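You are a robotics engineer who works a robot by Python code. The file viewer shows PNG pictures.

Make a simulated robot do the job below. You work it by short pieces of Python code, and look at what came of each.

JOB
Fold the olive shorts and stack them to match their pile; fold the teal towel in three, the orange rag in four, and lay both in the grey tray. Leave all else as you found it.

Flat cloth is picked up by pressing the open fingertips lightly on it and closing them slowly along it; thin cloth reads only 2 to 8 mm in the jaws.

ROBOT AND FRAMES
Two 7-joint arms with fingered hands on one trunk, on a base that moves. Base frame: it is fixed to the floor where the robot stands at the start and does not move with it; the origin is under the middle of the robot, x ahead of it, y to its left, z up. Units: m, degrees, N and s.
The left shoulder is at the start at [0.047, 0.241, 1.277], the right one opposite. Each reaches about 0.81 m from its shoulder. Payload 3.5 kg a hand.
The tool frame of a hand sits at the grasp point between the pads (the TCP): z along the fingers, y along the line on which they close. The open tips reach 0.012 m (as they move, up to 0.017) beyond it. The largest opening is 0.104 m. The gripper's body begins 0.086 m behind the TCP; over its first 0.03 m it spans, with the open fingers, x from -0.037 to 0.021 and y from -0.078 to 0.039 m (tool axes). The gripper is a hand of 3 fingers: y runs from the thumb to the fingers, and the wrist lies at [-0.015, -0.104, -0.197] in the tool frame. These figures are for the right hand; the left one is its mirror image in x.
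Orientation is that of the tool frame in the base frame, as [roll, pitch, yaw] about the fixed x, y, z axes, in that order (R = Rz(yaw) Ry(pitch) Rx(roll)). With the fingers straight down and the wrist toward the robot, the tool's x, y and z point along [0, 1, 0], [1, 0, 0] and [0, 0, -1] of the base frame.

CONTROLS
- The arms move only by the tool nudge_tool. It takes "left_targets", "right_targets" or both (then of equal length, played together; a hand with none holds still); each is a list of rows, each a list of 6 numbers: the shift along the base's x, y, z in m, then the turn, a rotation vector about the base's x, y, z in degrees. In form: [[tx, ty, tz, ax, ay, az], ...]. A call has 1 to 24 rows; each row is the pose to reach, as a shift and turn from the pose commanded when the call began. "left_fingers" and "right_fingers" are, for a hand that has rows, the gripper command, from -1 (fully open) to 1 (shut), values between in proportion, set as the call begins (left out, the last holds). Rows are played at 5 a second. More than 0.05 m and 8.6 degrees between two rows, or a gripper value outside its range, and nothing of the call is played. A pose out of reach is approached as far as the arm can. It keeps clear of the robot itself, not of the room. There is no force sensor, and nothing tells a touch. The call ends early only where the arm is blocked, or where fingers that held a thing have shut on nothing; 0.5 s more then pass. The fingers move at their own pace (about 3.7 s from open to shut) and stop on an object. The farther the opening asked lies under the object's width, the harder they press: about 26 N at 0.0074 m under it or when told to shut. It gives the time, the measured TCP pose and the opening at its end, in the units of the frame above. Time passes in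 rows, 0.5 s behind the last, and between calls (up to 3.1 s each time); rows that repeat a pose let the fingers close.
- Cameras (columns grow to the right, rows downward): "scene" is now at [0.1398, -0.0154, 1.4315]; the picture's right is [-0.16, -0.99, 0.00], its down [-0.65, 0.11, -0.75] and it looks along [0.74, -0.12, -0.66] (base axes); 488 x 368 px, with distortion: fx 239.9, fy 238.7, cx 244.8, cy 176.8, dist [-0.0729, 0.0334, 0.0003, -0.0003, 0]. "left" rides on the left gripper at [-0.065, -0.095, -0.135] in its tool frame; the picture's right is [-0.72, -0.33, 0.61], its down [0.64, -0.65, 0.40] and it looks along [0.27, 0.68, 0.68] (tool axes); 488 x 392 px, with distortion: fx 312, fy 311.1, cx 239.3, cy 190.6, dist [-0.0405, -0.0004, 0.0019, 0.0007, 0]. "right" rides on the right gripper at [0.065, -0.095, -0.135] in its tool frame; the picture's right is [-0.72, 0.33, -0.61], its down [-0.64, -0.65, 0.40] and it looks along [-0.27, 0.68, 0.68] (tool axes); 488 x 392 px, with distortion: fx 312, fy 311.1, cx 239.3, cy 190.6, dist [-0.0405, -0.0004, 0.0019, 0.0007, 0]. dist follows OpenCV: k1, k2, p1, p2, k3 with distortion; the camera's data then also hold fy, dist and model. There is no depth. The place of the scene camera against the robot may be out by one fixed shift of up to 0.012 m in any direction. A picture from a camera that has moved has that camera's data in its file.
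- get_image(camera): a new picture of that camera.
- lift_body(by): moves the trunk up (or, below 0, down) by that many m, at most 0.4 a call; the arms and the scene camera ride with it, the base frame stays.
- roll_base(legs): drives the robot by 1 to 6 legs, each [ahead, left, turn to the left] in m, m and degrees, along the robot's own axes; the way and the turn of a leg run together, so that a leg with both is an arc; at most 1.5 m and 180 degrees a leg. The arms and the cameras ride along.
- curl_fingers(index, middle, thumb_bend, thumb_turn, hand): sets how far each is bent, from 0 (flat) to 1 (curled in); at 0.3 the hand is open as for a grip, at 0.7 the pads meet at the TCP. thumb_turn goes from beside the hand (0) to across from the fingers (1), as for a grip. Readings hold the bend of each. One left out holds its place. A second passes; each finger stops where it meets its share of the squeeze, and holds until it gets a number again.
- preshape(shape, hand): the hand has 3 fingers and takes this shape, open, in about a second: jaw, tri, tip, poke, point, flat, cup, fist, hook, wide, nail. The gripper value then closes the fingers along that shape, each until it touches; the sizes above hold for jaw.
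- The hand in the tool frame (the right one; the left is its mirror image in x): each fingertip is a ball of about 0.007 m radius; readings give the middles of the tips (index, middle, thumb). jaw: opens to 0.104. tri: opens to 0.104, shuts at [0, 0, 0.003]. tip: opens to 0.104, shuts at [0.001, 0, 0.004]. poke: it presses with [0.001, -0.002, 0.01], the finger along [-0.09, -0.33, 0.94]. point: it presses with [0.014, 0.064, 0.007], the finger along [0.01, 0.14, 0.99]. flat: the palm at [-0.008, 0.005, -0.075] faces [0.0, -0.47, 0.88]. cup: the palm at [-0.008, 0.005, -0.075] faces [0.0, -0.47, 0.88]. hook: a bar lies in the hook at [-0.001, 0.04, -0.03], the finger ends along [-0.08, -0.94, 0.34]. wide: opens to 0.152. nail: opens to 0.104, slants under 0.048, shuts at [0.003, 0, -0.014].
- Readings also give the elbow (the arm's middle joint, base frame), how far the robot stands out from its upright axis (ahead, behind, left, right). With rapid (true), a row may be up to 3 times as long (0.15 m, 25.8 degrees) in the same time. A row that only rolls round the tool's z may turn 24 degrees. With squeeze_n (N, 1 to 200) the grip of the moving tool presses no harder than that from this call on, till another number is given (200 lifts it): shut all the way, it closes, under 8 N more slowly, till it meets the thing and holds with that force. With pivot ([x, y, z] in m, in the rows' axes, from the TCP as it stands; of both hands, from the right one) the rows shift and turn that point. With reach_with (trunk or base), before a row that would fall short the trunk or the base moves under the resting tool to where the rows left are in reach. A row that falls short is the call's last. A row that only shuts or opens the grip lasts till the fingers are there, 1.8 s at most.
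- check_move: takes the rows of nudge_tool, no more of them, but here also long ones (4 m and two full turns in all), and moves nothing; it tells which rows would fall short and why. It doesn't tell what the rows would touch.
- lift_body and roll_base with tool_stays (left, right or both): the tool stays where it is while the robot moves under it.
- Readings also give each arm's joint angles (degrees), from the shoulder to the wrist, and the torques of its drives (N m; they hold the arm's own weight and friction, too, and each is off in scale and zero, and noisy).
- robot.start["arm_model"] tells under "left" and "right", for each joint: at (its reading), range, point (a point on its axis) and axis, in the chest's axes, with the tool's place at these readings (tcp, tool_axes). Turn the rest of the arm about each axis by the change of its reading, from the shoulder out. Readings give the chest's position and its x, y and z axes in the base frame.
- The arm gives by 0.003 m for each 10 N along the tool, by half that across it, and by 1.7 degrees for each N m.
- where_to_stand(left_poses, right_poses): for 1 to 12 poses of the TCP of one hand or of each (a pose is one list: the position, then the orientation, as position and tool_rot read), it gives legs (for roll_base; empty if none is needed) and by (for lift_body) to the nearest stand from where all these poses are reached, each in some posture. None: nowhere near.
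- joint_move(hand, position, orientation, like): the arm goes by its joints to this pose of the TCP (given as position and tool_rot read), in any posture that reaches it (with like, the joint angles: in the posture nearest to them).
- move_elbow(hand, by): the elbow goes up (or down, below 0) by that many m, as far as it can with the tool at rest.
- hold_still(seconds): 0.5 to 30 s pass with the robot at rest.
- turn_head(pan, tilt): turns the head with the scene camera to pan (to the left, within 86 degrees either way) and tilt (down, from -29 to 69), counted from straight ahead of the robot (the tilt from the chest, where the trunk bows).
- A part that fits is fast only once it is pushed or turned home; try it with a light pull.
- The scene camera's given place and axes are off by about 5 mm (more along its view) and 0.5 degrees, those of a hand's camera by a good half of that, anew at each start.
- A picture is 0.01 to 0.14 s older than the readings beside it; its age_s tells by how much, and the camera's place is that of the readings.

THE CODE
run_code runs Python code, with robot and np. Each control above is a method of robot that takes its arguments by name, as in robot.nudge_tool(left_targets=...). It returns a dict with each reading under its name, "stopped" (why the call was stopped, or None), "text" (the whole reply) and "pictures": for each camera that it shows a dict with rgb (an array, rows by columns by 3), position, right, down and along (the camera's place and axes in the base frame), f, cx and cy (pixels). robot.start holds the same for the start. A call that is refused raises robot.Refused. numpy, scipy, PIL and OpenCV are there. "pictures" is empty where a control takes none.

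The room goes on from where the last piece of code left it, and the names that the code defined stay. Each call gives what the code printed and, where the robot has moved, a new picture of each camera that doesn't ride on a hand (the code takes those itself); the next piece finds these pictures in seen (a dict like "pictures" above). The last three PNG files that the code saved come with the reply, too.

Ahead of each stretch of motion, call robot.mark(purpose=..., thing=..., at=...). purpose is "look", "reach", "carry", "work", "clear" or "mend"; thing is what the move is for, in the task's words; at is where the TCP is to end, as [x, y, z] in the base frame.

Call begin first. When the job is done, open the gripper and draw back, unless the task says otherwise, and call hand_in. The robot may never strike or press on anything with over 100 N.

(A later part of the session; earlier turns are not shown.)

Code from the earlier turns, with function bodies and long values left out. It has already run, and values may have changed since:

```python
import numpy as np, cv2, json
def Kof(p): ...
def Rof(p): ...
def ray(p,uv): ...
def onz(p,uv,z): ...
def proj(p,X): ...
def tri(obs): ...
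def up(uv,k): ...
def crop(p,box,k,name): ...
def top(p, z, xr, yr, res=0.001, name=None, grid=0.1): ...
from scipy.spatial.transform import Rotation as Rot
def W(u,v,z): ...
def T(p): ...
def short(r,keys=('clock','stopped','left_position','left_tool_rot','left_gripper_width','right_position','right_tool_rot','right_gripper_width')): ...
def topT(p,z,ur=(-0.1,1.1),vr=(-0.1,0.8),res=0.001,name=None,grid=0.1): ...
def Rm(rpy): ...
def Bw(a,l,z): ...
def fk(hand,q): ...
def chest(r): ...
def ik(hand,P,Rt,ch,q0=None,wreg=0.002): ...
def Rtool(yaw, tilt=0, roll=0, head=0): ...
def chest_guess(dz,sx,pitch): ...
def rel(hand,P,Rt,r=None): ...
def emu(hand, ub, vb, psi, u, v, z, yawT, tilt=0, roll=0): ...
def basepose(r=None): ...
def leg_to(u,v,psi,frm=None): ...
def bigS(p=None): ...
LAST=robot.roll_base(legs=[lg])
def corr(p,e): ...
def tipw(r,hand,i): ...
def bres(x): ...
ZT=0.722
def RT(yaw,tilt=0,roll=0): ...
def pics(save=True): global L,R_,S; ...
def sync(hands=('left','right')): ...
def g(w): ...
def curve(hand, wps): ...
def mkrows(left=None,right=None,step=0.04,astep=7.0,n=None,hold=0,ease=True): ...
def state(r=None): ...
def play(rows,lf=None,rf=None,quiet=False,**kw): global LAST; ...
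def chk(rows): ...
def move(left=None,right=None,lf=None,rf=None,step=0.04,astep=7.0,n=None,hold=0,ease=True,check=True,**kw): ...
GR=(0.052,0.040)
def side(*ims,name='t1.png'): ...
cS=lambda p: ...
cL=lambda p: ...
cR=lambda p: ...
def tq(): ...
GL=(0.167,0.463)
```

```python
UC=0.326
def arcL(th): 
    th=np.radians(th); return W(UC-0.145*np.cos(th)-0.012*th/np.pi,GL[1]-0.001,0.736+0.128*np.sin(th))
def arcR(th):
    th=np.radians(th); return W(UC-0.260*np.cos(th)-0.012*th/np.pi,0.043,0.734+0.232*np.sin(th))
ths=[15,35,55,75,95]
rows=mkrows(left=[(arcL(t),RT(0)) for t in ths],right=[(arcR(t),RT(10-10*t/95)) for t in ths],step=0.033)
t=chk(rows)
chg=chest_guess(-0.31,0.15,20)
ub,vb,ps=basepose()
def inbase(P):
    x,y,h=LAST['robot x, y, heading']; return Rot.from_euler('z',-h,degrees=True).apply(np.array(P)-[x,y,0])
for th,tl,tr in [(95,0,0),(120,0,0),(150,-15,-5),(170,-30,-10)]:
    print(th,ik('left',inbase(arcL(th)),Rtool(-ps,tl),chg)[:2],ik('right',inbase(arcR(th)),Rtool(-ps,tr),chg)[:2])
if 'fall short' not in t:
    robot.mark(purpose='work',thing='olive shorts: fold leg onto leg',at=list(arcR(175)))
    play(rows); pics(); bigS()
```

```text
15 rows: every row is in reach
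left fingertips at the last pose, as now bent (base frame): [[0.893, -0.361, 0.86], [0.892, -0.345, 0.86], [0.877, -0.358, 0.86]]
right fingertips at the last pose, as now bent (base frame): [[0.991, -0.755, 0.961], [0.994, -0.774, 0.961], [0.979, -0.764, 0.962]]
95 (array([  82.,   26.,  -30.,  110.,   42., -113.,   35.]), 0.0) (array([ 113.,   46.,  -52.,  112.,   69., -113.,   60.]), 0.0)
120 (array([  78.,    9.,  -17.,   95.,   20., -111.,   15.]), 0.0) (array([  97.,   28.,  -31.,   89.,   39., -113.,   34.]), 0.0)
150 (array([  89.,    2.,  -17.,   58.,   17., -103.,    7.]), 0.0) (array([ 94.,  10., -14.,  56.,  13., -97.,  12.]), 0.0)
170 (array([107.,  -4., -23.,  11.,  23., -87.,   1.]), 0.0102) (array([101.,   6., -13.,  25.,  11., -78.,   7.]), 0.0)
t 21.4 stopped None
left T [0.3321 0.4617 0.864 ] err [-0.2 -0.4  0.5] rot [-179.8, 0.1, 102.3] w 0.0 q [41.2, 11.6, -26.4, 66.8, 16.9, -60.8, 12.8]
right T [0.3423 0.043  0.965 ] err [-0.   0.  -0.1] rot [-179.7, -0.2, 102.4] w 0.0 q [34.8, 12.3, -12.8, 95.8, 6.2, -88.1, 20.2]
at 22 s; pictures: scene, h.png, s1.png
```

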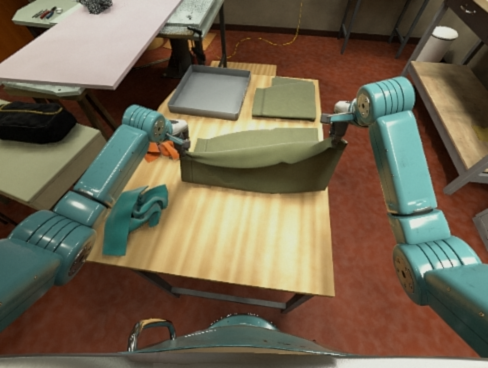

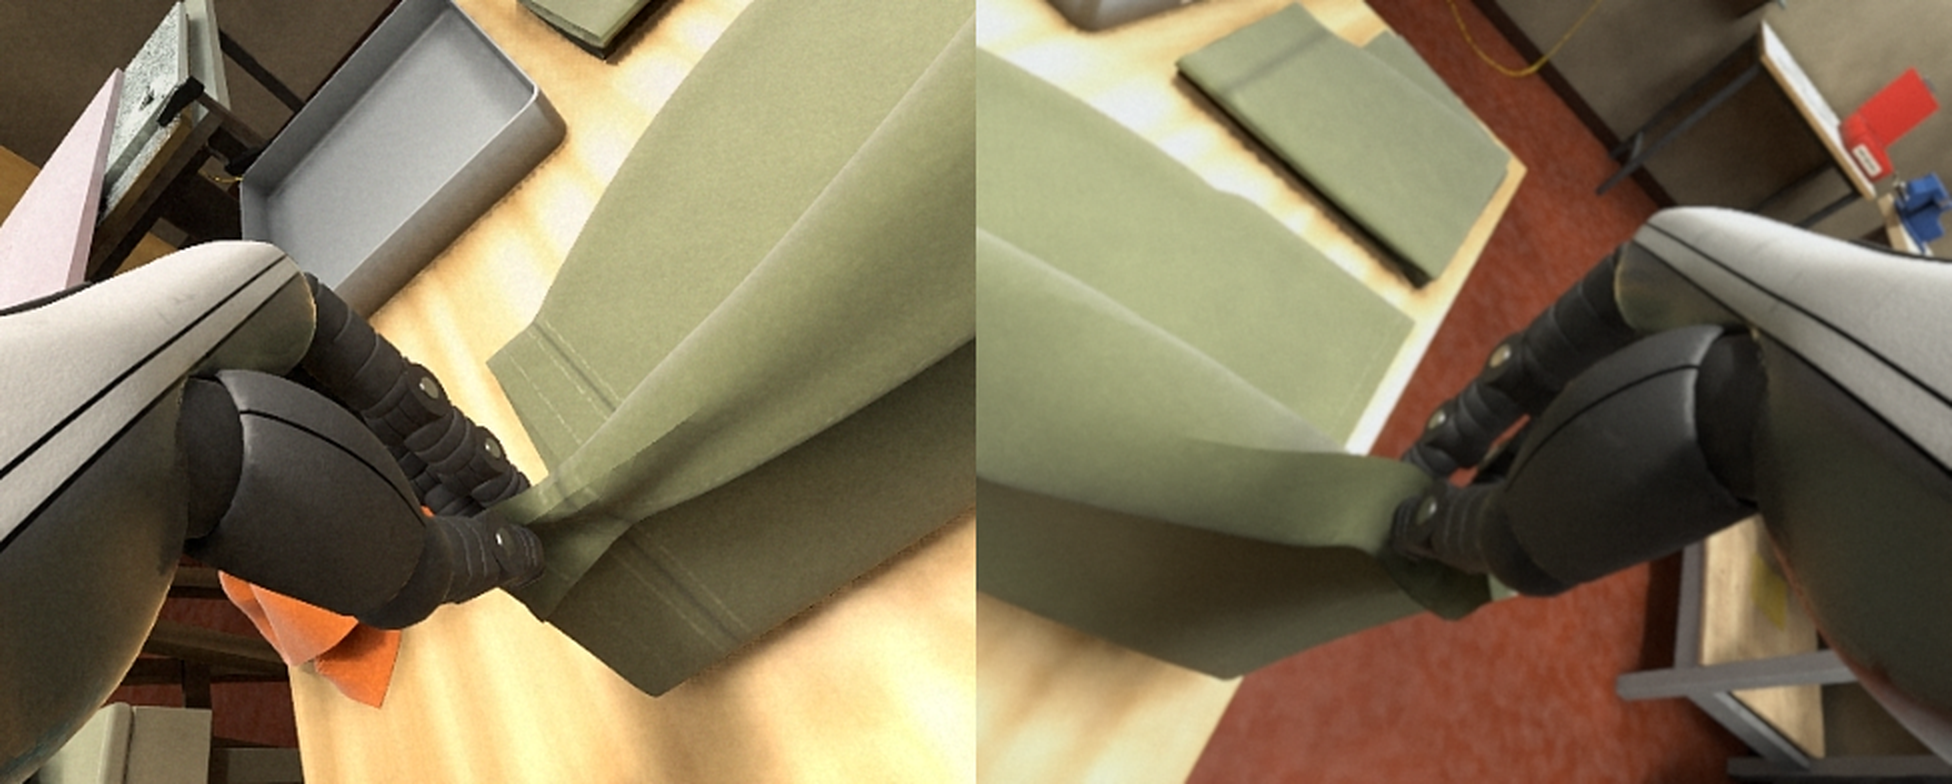

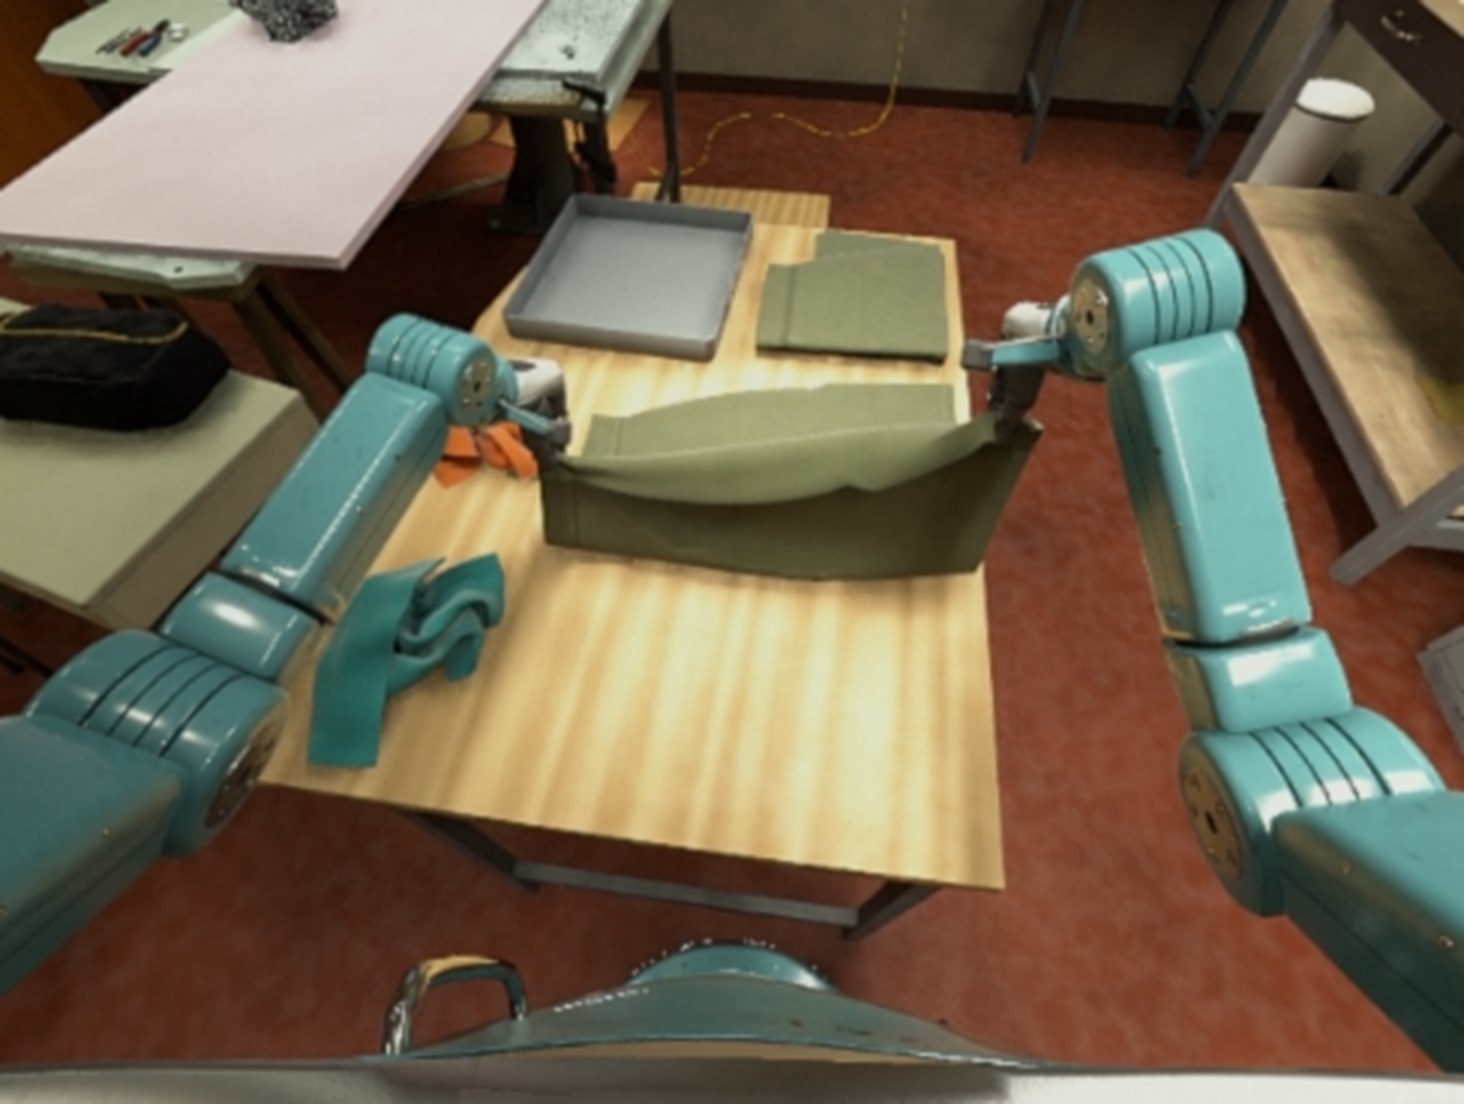

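```python
rows=mkrows(left=[(arcL(t),RT(0)) for t in (106,117)],right=[(arcR(t),RT(0)) for t in (106,117)],step=0.033)
t=chk(rows)
if 'fall short' not in t:
    play(rows)
    LAST=robot.lift_body(by=-0.28,tool_stays='both'); state(); print(LAST['text'])
    pics(); bigS()
```

```text
4 rows: every row is in reach
left fingertips at the last pose, as now bent (base frame): [[0.944, -0.35, 0.846], [0.943, -0.334, 0.846], [0.927, -0.347, 0.846]]
right fingertips at the last pose, as now bent (base frame): [[1.083, -0.735, 0.937], [1.086, -0.754, 0.938], [1.071, -0.744, 0.938]]
t 23.5 stopped None
left T [0.3838 0.4615 0.8505] err [-0.1 -0.5  0.5] rot [-179.8, 0.2, 102.4] w 0.0 q [54.7, 4.1, -26.7, 36.9, 19.3, -47.1, 6.2]
right T [0.4361 0.0434 0.9409] err [-0.2  0.4  0.2] rot [-179.7, -0.1, 102.4] w 0.0 q [51.8, 12.6, -20.9, 61.4, 12.1, -69.4, 20.5]
t 28.3 stopped None
left T [0.3842 0.4616 0.8509] err [ 0.3 -0.3  0.9] rot [179.9, 0.1, 102.3] w 0.0 q [74.8, 12.8, -20.2, 97.2, 23.3, -107.2, 17.8]
right T [0.4362 0.0426 0.9416] err [ 0.  -0.4  0.9] rot [180.0, -0.1, 102.4] w 0.0 q [90.3, 25.1, -25.7, 94.2, 32.8, -115.3, 31.7]
clock: 28.3
left_position: [0.9415, -0.3436, 0.8509]
left_tool_rot: [179.9, 0.1, 102.3]
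left_gripper_width: 0.0
left_shape: jaw
left_bend: [0.71, 0.71, 0.68, 1.0]
left_fingertips: [[-0.0071, 0.0029, 0.0039], [0.0089, 0.0039, 0.0038], [0.0004, -0.014, 0.0038]]
left_joint angles: [74.8, 12.8, -20.2, 97.2, 23.3, -107.2, 17.8]
left_joint torques: [14.0, 0.9, 2.91, 2.55, -0.45, 0.56, -0.1]
left_elbow: [0.648, -0.318, 0.843]
right_position: [1.0808, -0.7422, 0.9416]
right_tool_rot: [180.0, -0.1, 102.4]
right_gripper_width: 0.0
right_shape: jaw
right_bend: [0.7, 0.71, 0.69, 1.0]
right_fingertips: [[0.0066, 0.0043, 0.004], [-0.0128, 0.0034, 0.004], [0.0003, -0.0101, 0.0027]]
right_joint angles: [90.3, 25.1, -25.7, 94.2, 32.8, -115.3, 31.7]
right_joint torques: [11.09, 0.65, 5.34, 2.29, -0.54, 0.36, 0.01]
right_elbow: [0.886, -0.928, 0.922]
trunk travel left (down, up): [-0.093, 0.661]
robot x, y, heading: [0.3721, -0.7317, 20.0]
stands out: [0.72, 0.24, 0.36, 0.43]
chest position: [0.4915, -0.6918, 0.9999]
chest axes: [[0.8808, 0.3217, -0.3475], [-0.3431, 0.9393, 0.0], [0.3264, 0.1192, 0.9377]]
head pan, tilt: [0.0, 55.0]
at 28 s; pictures: scene, h.png, s1.png
```

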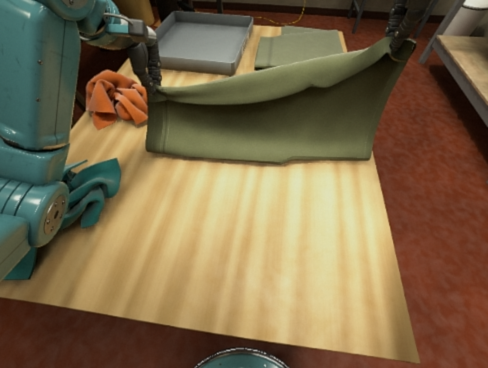

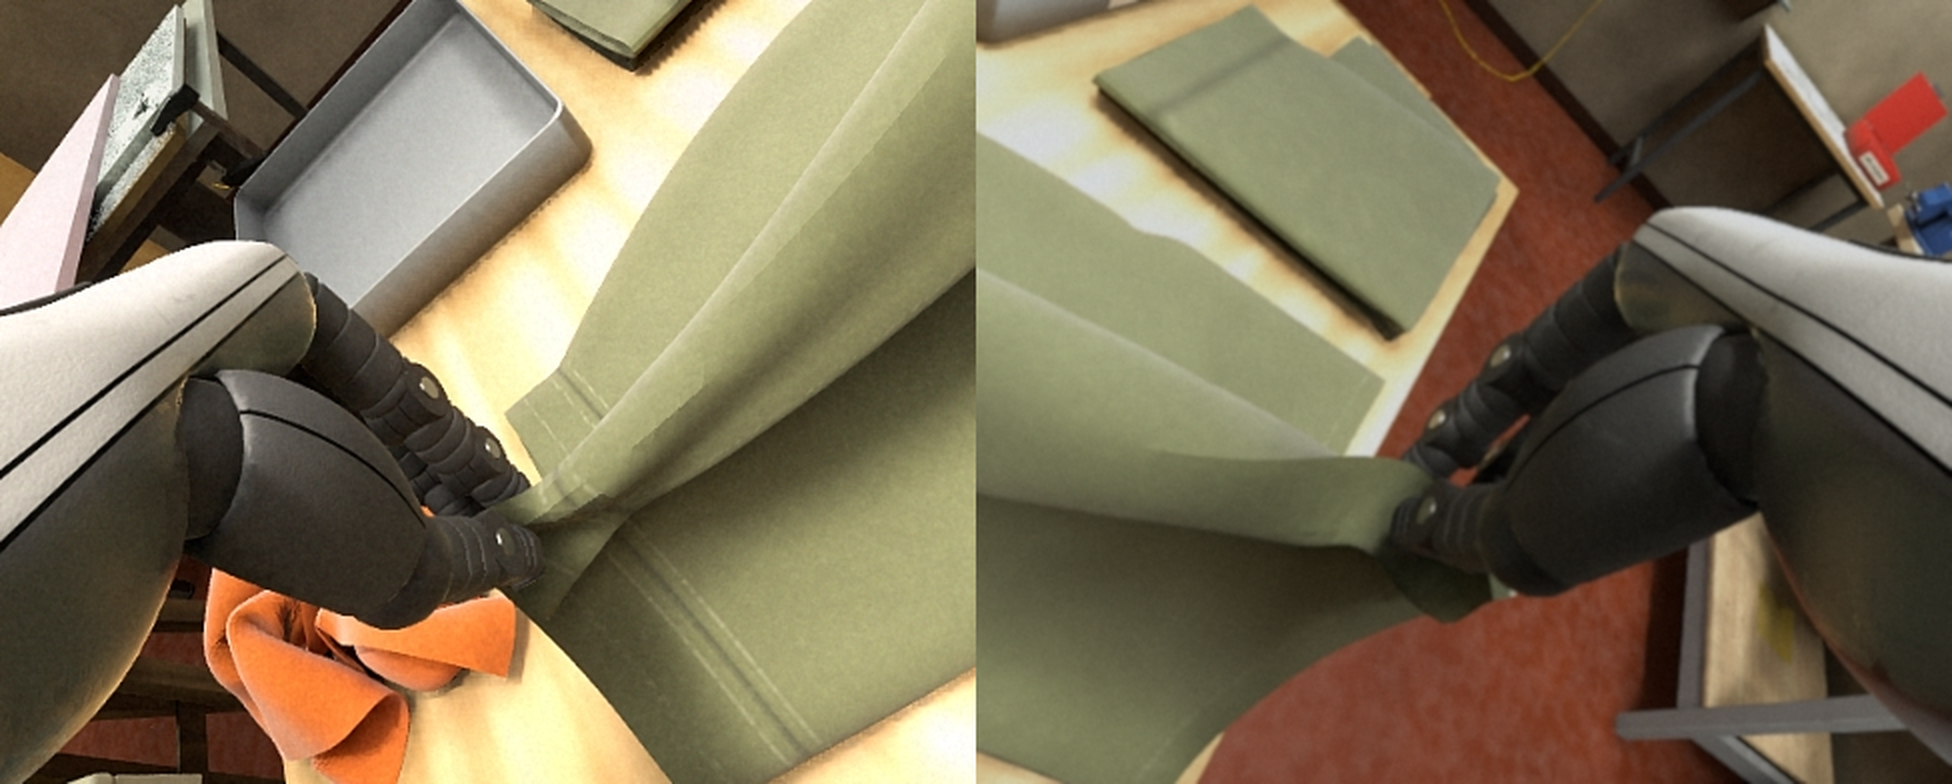

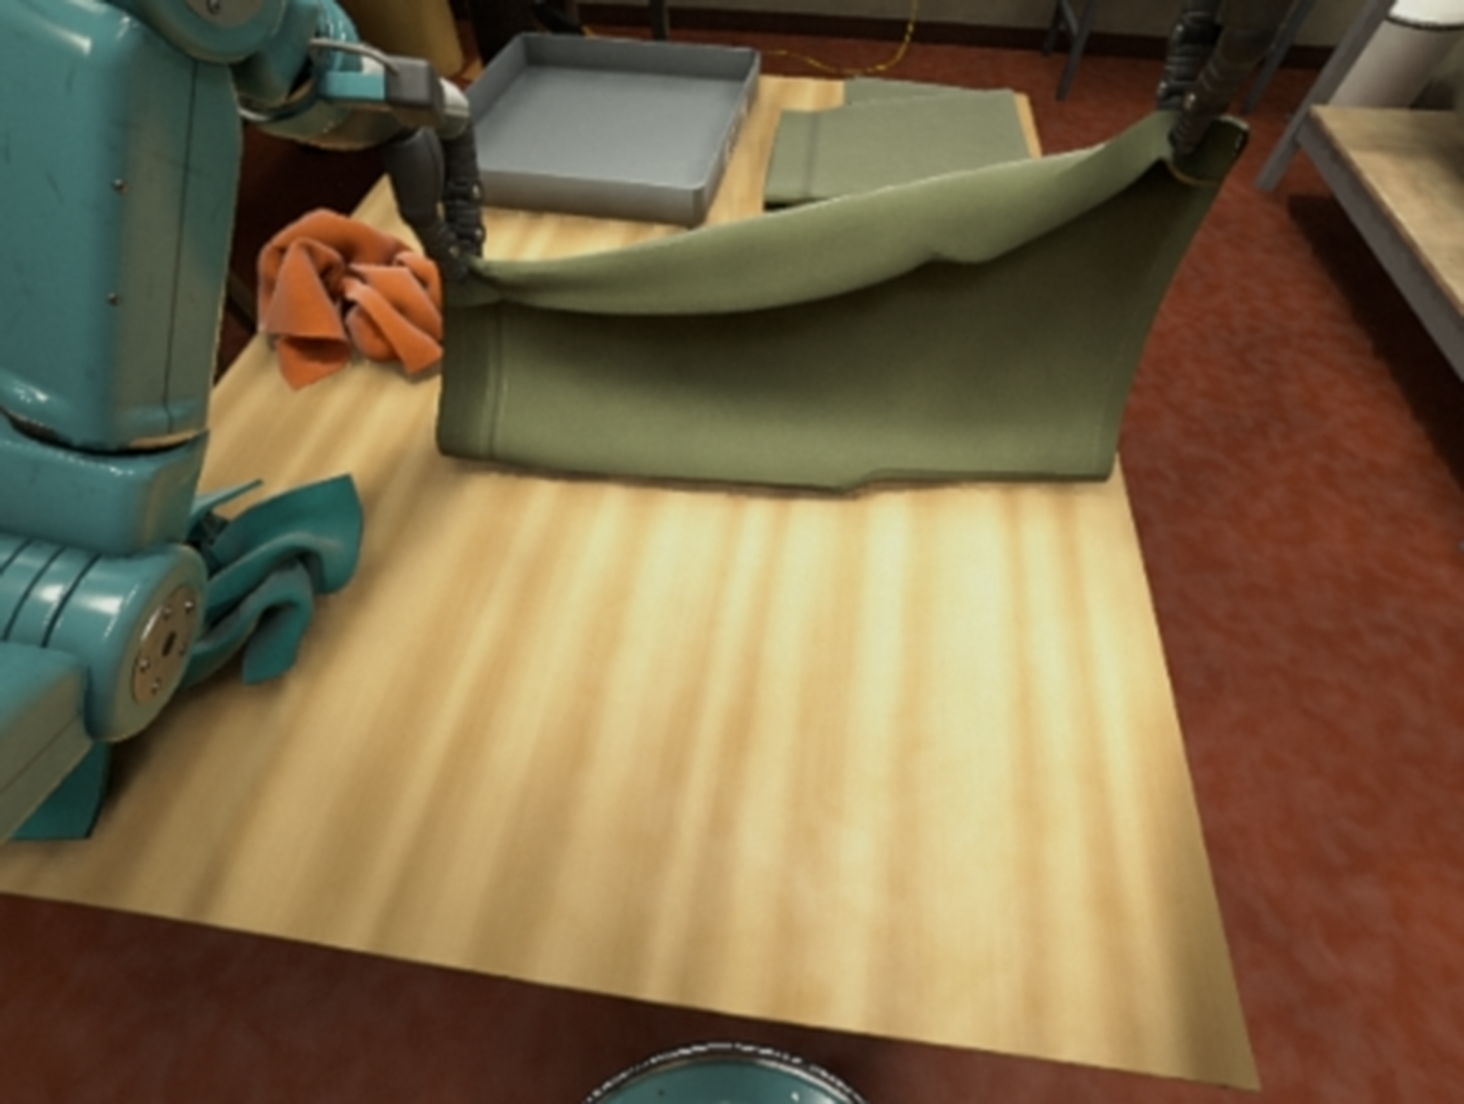

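```python
print('waist far',T(onz(L,up((505,415),2),ZT+0.003)),'hem far',T(onz(R_,up((1384-976,382),2),ZT+0.003)))
print('fold',[T(onz(S,up(a,3),ZT+0.005)).round(3) for a in [(440,455),(650,480),(850,488),(1108,477)]])
print(chest(LAST)[0],np.degrees(np.arcsin(0.3475)))
for tl,tr in [(-25,-10),(-15,0)]:
    rows=mkrows(left=[(W(0.42,0.46,0.81),RT(0,tl/2)),(W(0.445,0.46,0.757),RT(0,tl))],right=[(W(0.52,0.045,0.865),RT(0,tr/2)),(W(0.56,0.047,0.757),RT(0,tr))],step=0.03)
    chk(rows)
```

```text
waist far [0.51280367 0.49370204 0.725     ] hem far [0.64064938 0.0189908  0.725     ]
fold [array([0.316, 0.497, 0.727]), array([0.314, 0.337, 0.727]), array([0.327, 0.195, 0.727]), array([0.365, 0.007, 0.727])]
[ 0.4915 -0.6918  0.9999] 20.334479972186134
10 rows: every row is in reach
left fingertips at the last pose, as now bent (base frame): [[1.003, -0.34, 0.753], [1.001, -0.324, 0.752], [0.987, -0.336, 0.76]]
right fingertips at the last pose, as now bent (base frame): [[1.203, -0.705, 0.752], [1.206, -0.724, 0.753], [1.191, -0.714, 0.756]]
10 rows: every row is in reach
left fingertips at the last pose, as now bent (base frame): [[1.003, -0.339, 0.753], [1.002, -0.323, 0.752], [0.987, -0.336, 0.757]]
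right fingertips at the last pose, as now bent (base frame): [[1.203, -0.705, 0.753], [1.206, -0.724, 0.753], [1.191, -0.714, 0.754]]
at 28 s; pictures: scene
```

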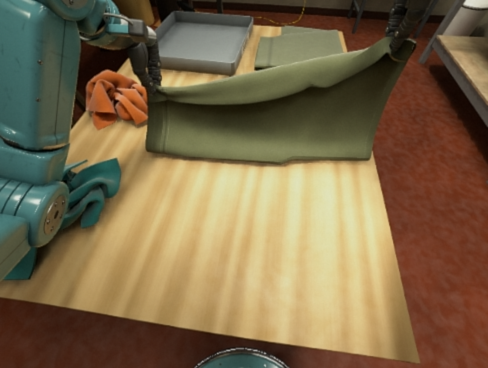

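```python
move(left=[(W(0.42,0.465,0.81),RT(0,-14)),(W(0.443,0.468,0.757),RT(0,-28))],right=[(W(0.52,0.05,0.865),RT(0,-7)),(W(0.567,0.056,0.755),RT(0,-14))],step=0.03)
pics(); bigS()
```

```text
NOT PLAYED left hand would fall short: row 10 (row 10: the arm is stretched; short by 0.003 m and 1.0 degrees; the last pose is in reach with the trunk moved by -0.05 m; with reach_with the robot looks for a place from which the rows are in reach)
right hand would fall short: row 9, 10 (row 9: the arm is stretched; short by 0.011 m and 1.0 degrees; the last pose is in reach with the trunk moved by -0.05 m; with reach_with the robot looks for a place from which the rows are in reach)
left fingertips at the last pose, as now bent (base frame): [[0.999, -0.332, 0.753], [0.997, -0.316, 0.752], [0.983, -0.328, 0.76]]
right fingertips at the last pose, as now bent (base frame): [[1.207, -0.695, 0.75], [1.21, -0.714, 0.75], [1.195, -0.704, 0.755]]
at 28 s; pictures: scene, h.png, s1.png
```

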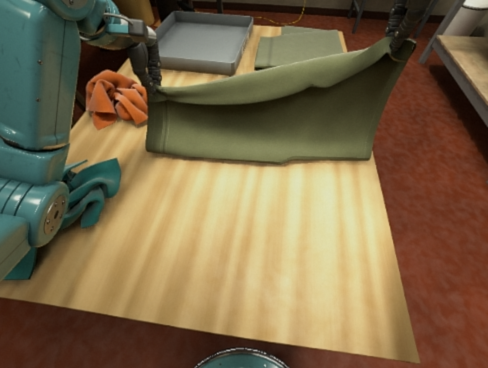

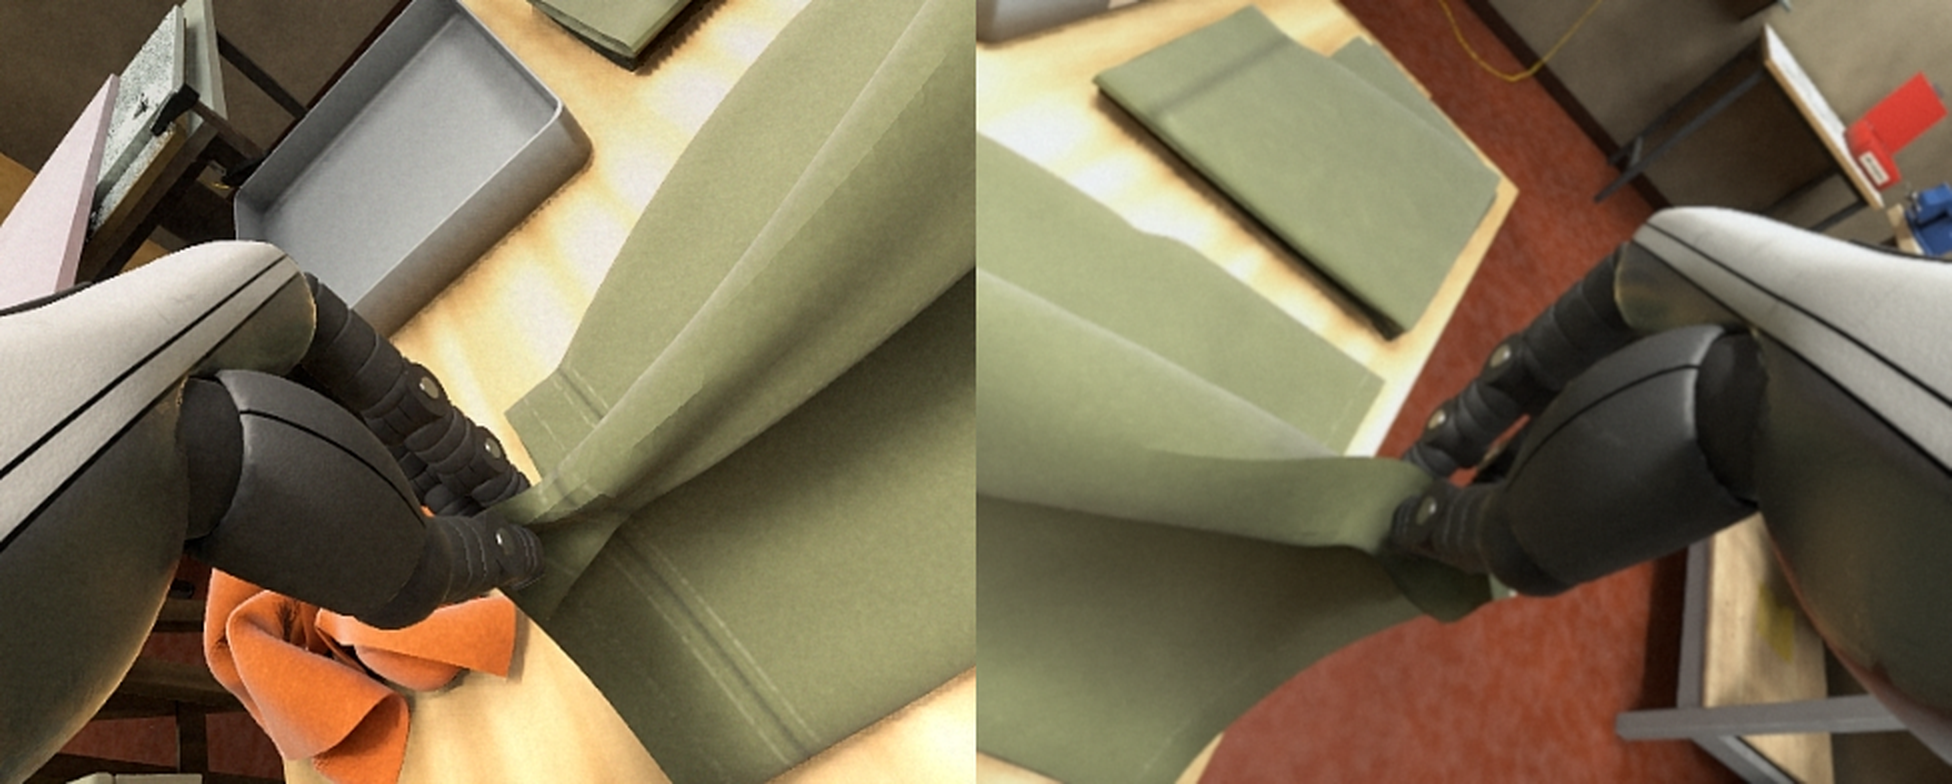

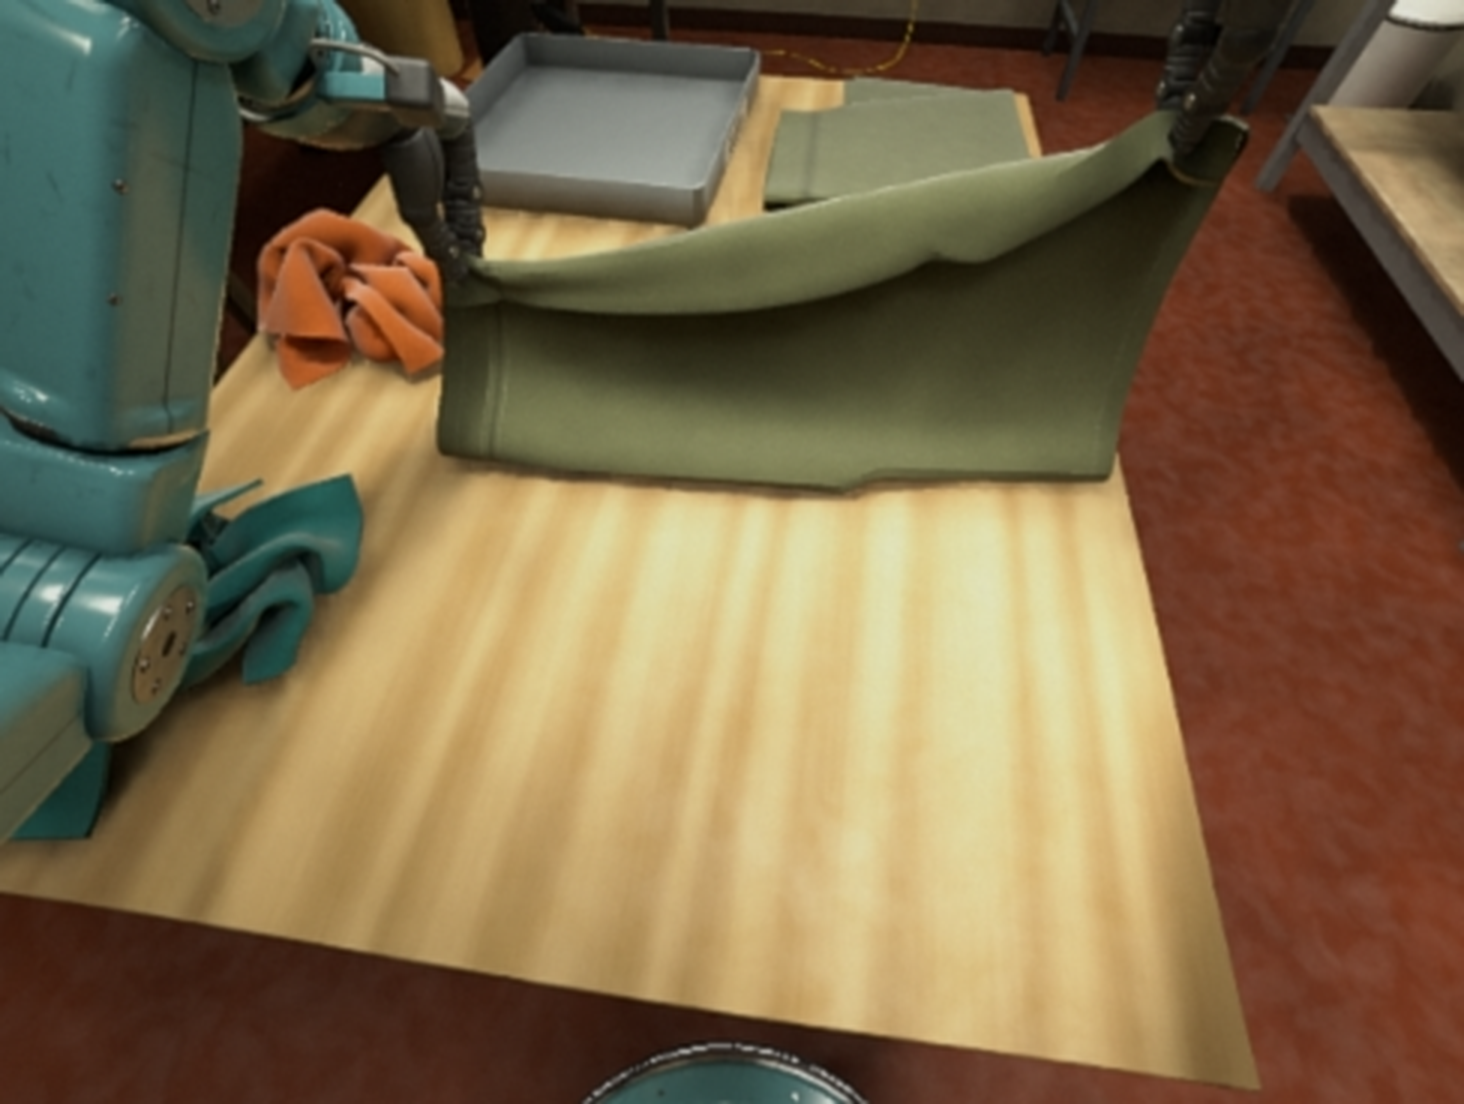

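```python
move(left=[(W(0.42,0.465,0.81),RT(0,-10)),(W(0.443,0.468,0.755),RT(0,-22))],right=[(W(0.52,0.05,0.865),RT(0,-2)),(W(0.567,0.056,0.753),RT(0,-6))],step=0.03)
pics(); bigS()
```

```text
t 30.9 stopped None
left T [0.443  0.4673 0.7558] err [ 0.1 -0.6  0.8] rot [-158.1, 0.2, 102.5] w 0.0 q [93.0, 6.1, -34.9, 40.8, 34.1, -91.0, 9.8]
right T [0.5672 0.0561 0.7532] err [0.1 0.1 0.2] rot [-173.9, 0.0, 102.3] w 0.0 q [92.1, 13.1, -35.9, 39.1, 29.2, -73.5, 18.9]
at 31 s; pictures: scene, h.png, s1.png
```

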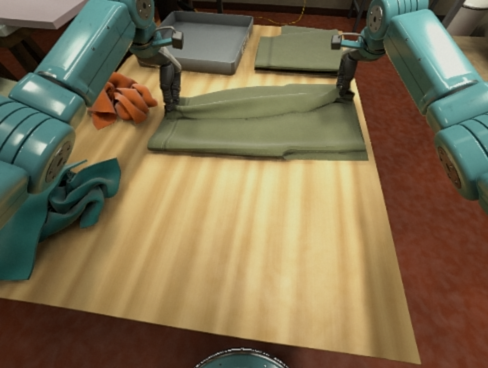

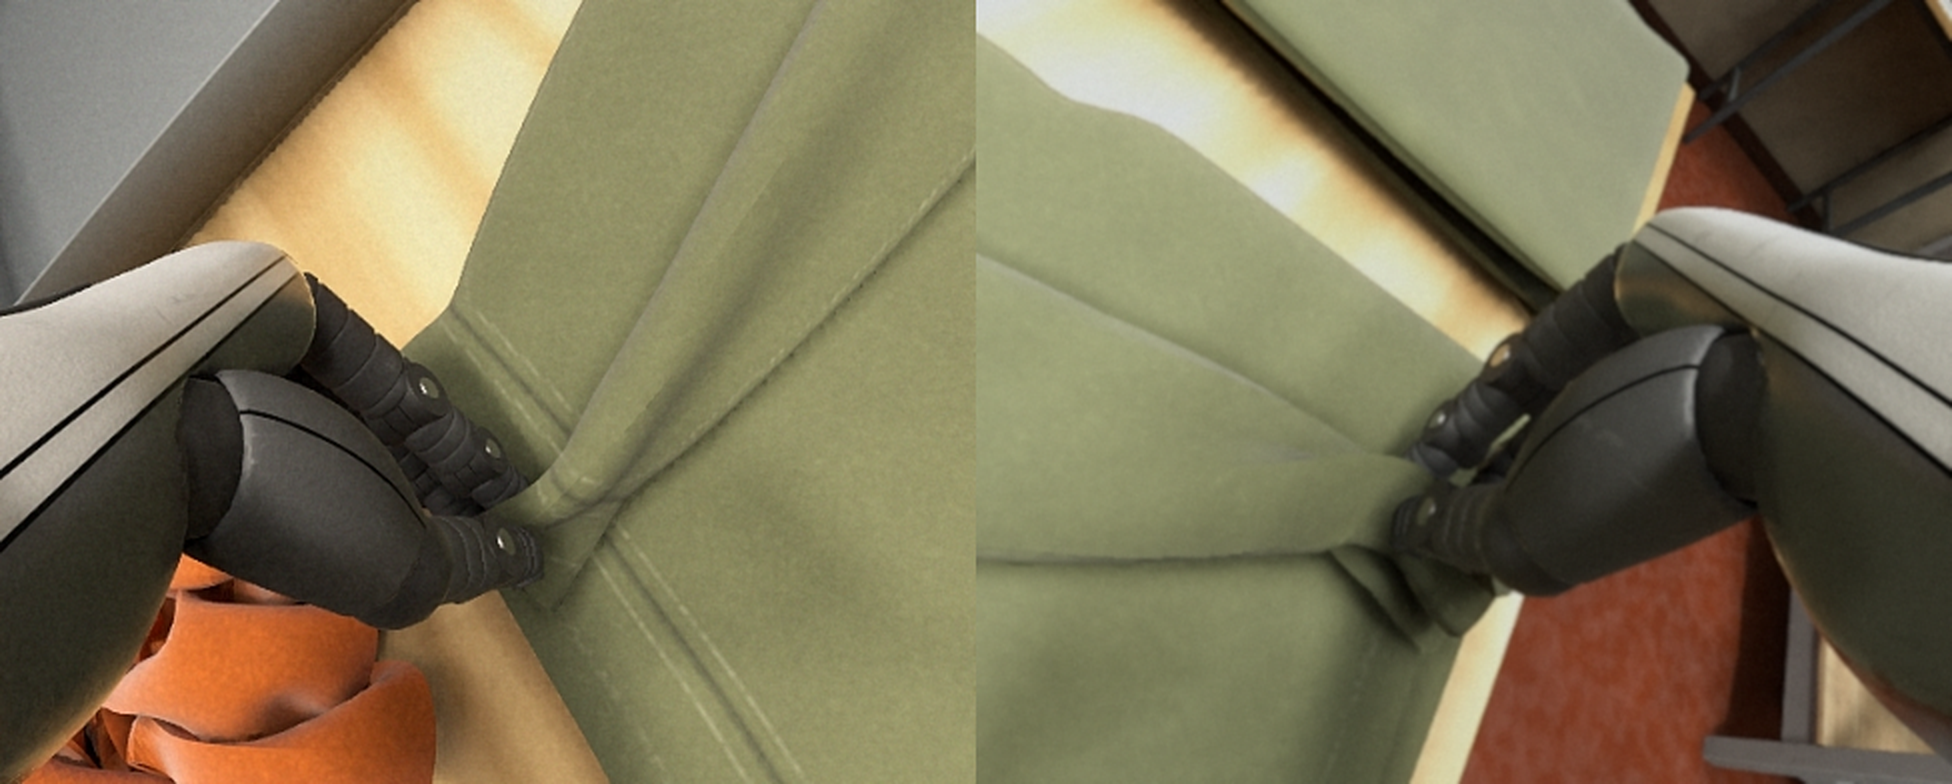

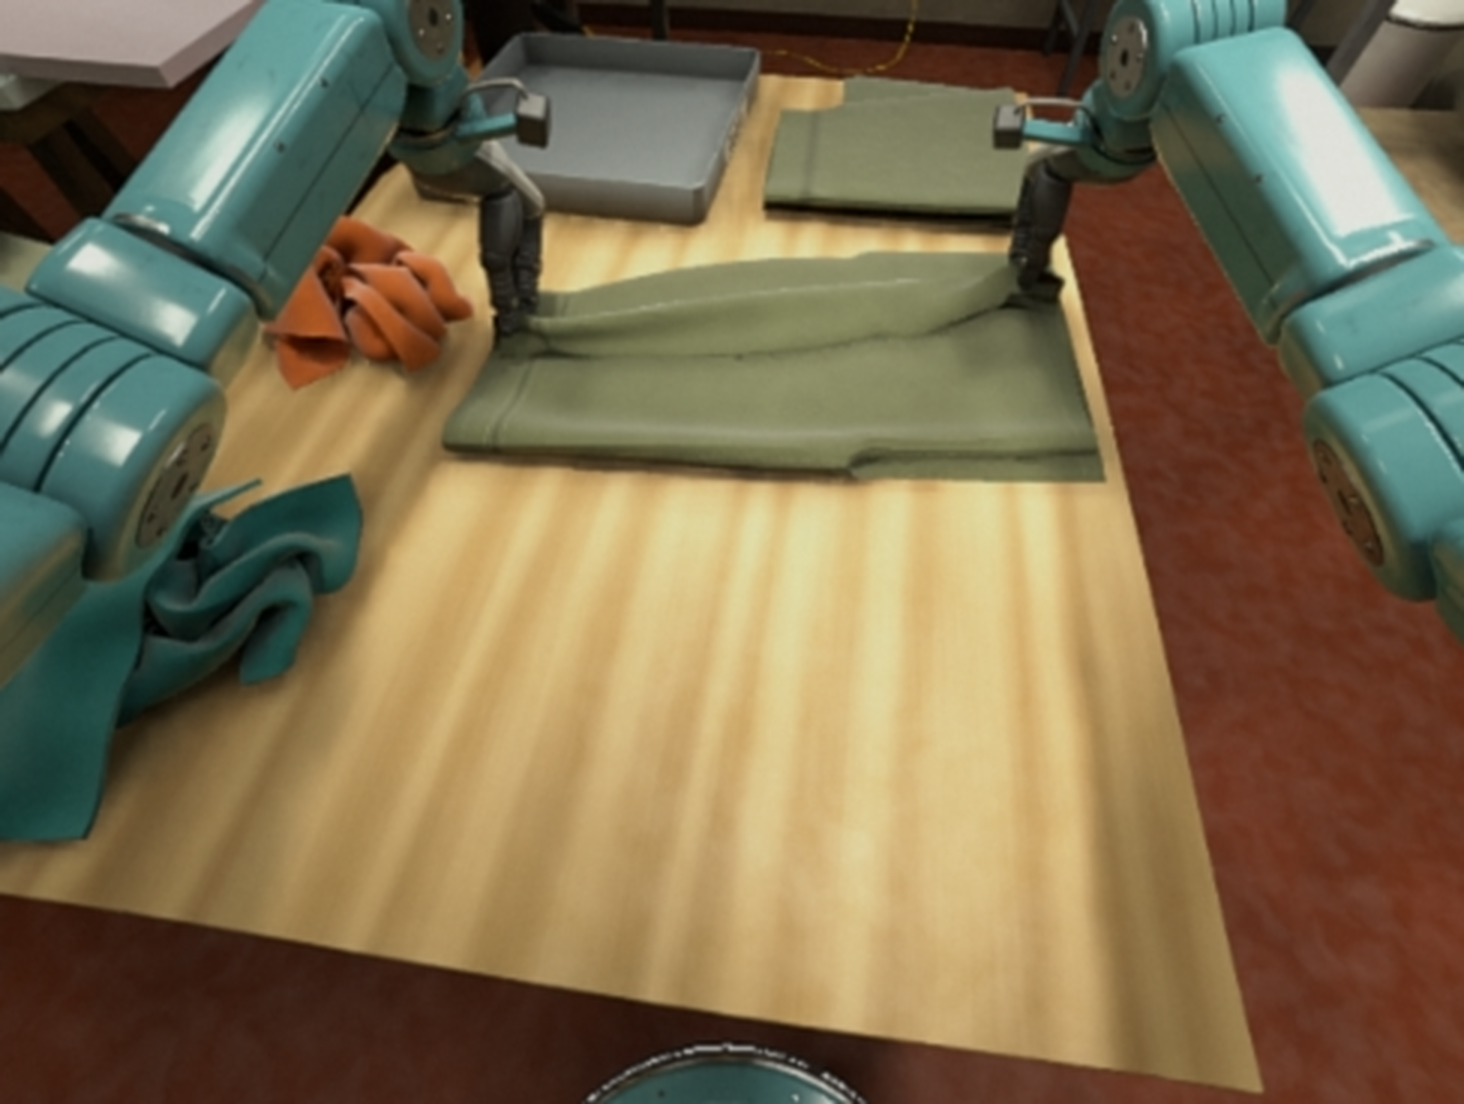

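```python
robot.mark(purpose='clear',thing='olive shorts: let go of the folded side',at=list(W(0.6,0.056,0.75)))
move(left=[(W(0.475,0.468,0.752),RT(0,0))],right=[(W(0.600,0.056,0.751),RT(0,10))],lf=g(0.045),rf=g(0.045),n=8,ease=False)
pics(); bigS(); tq()
```

```text
t 33.0 stopped None
left T [0.4745 0.4676 0.7525] err [-0.4 -0.5  0.5] rot [-179.8, 0.0, 102.1] w 0.0448 q [79.6, 13.6, -33.7, 66.8, 28.0, -78.2, 17.0]
right T [0.6005 0.0561 0.7511] err [0.5 0.2 0.1] rot [169.7, -0.2, 102.3] w 0.0451 q [83.8, 17.1, -36.5, 51.8, 21.5, -60.5, 26.5]
left [[-0.0065, 0.0298, 0.0041], [0.0109, 0.03, 0.0032], [-0.0005, -0.0308, 0.0033]] [0.53, 0.52, 0.54, 1.0] [16.01, 0.37, 3.49, 3.5, -0.24, 0.55, -0.04]
right [[0.0065, 0.0292, 0.0044], [-0.0105, 0.0298, 0.0039], [0.0001, -0.0305, 0.0029]] [0.53, 0.53, 0.53, 1.0] [12.47, 0.81, 4.27, 5.11, -0.25, 0.41, 0.08]
at 33 s; pictures: scene, h.png, s1.png
```

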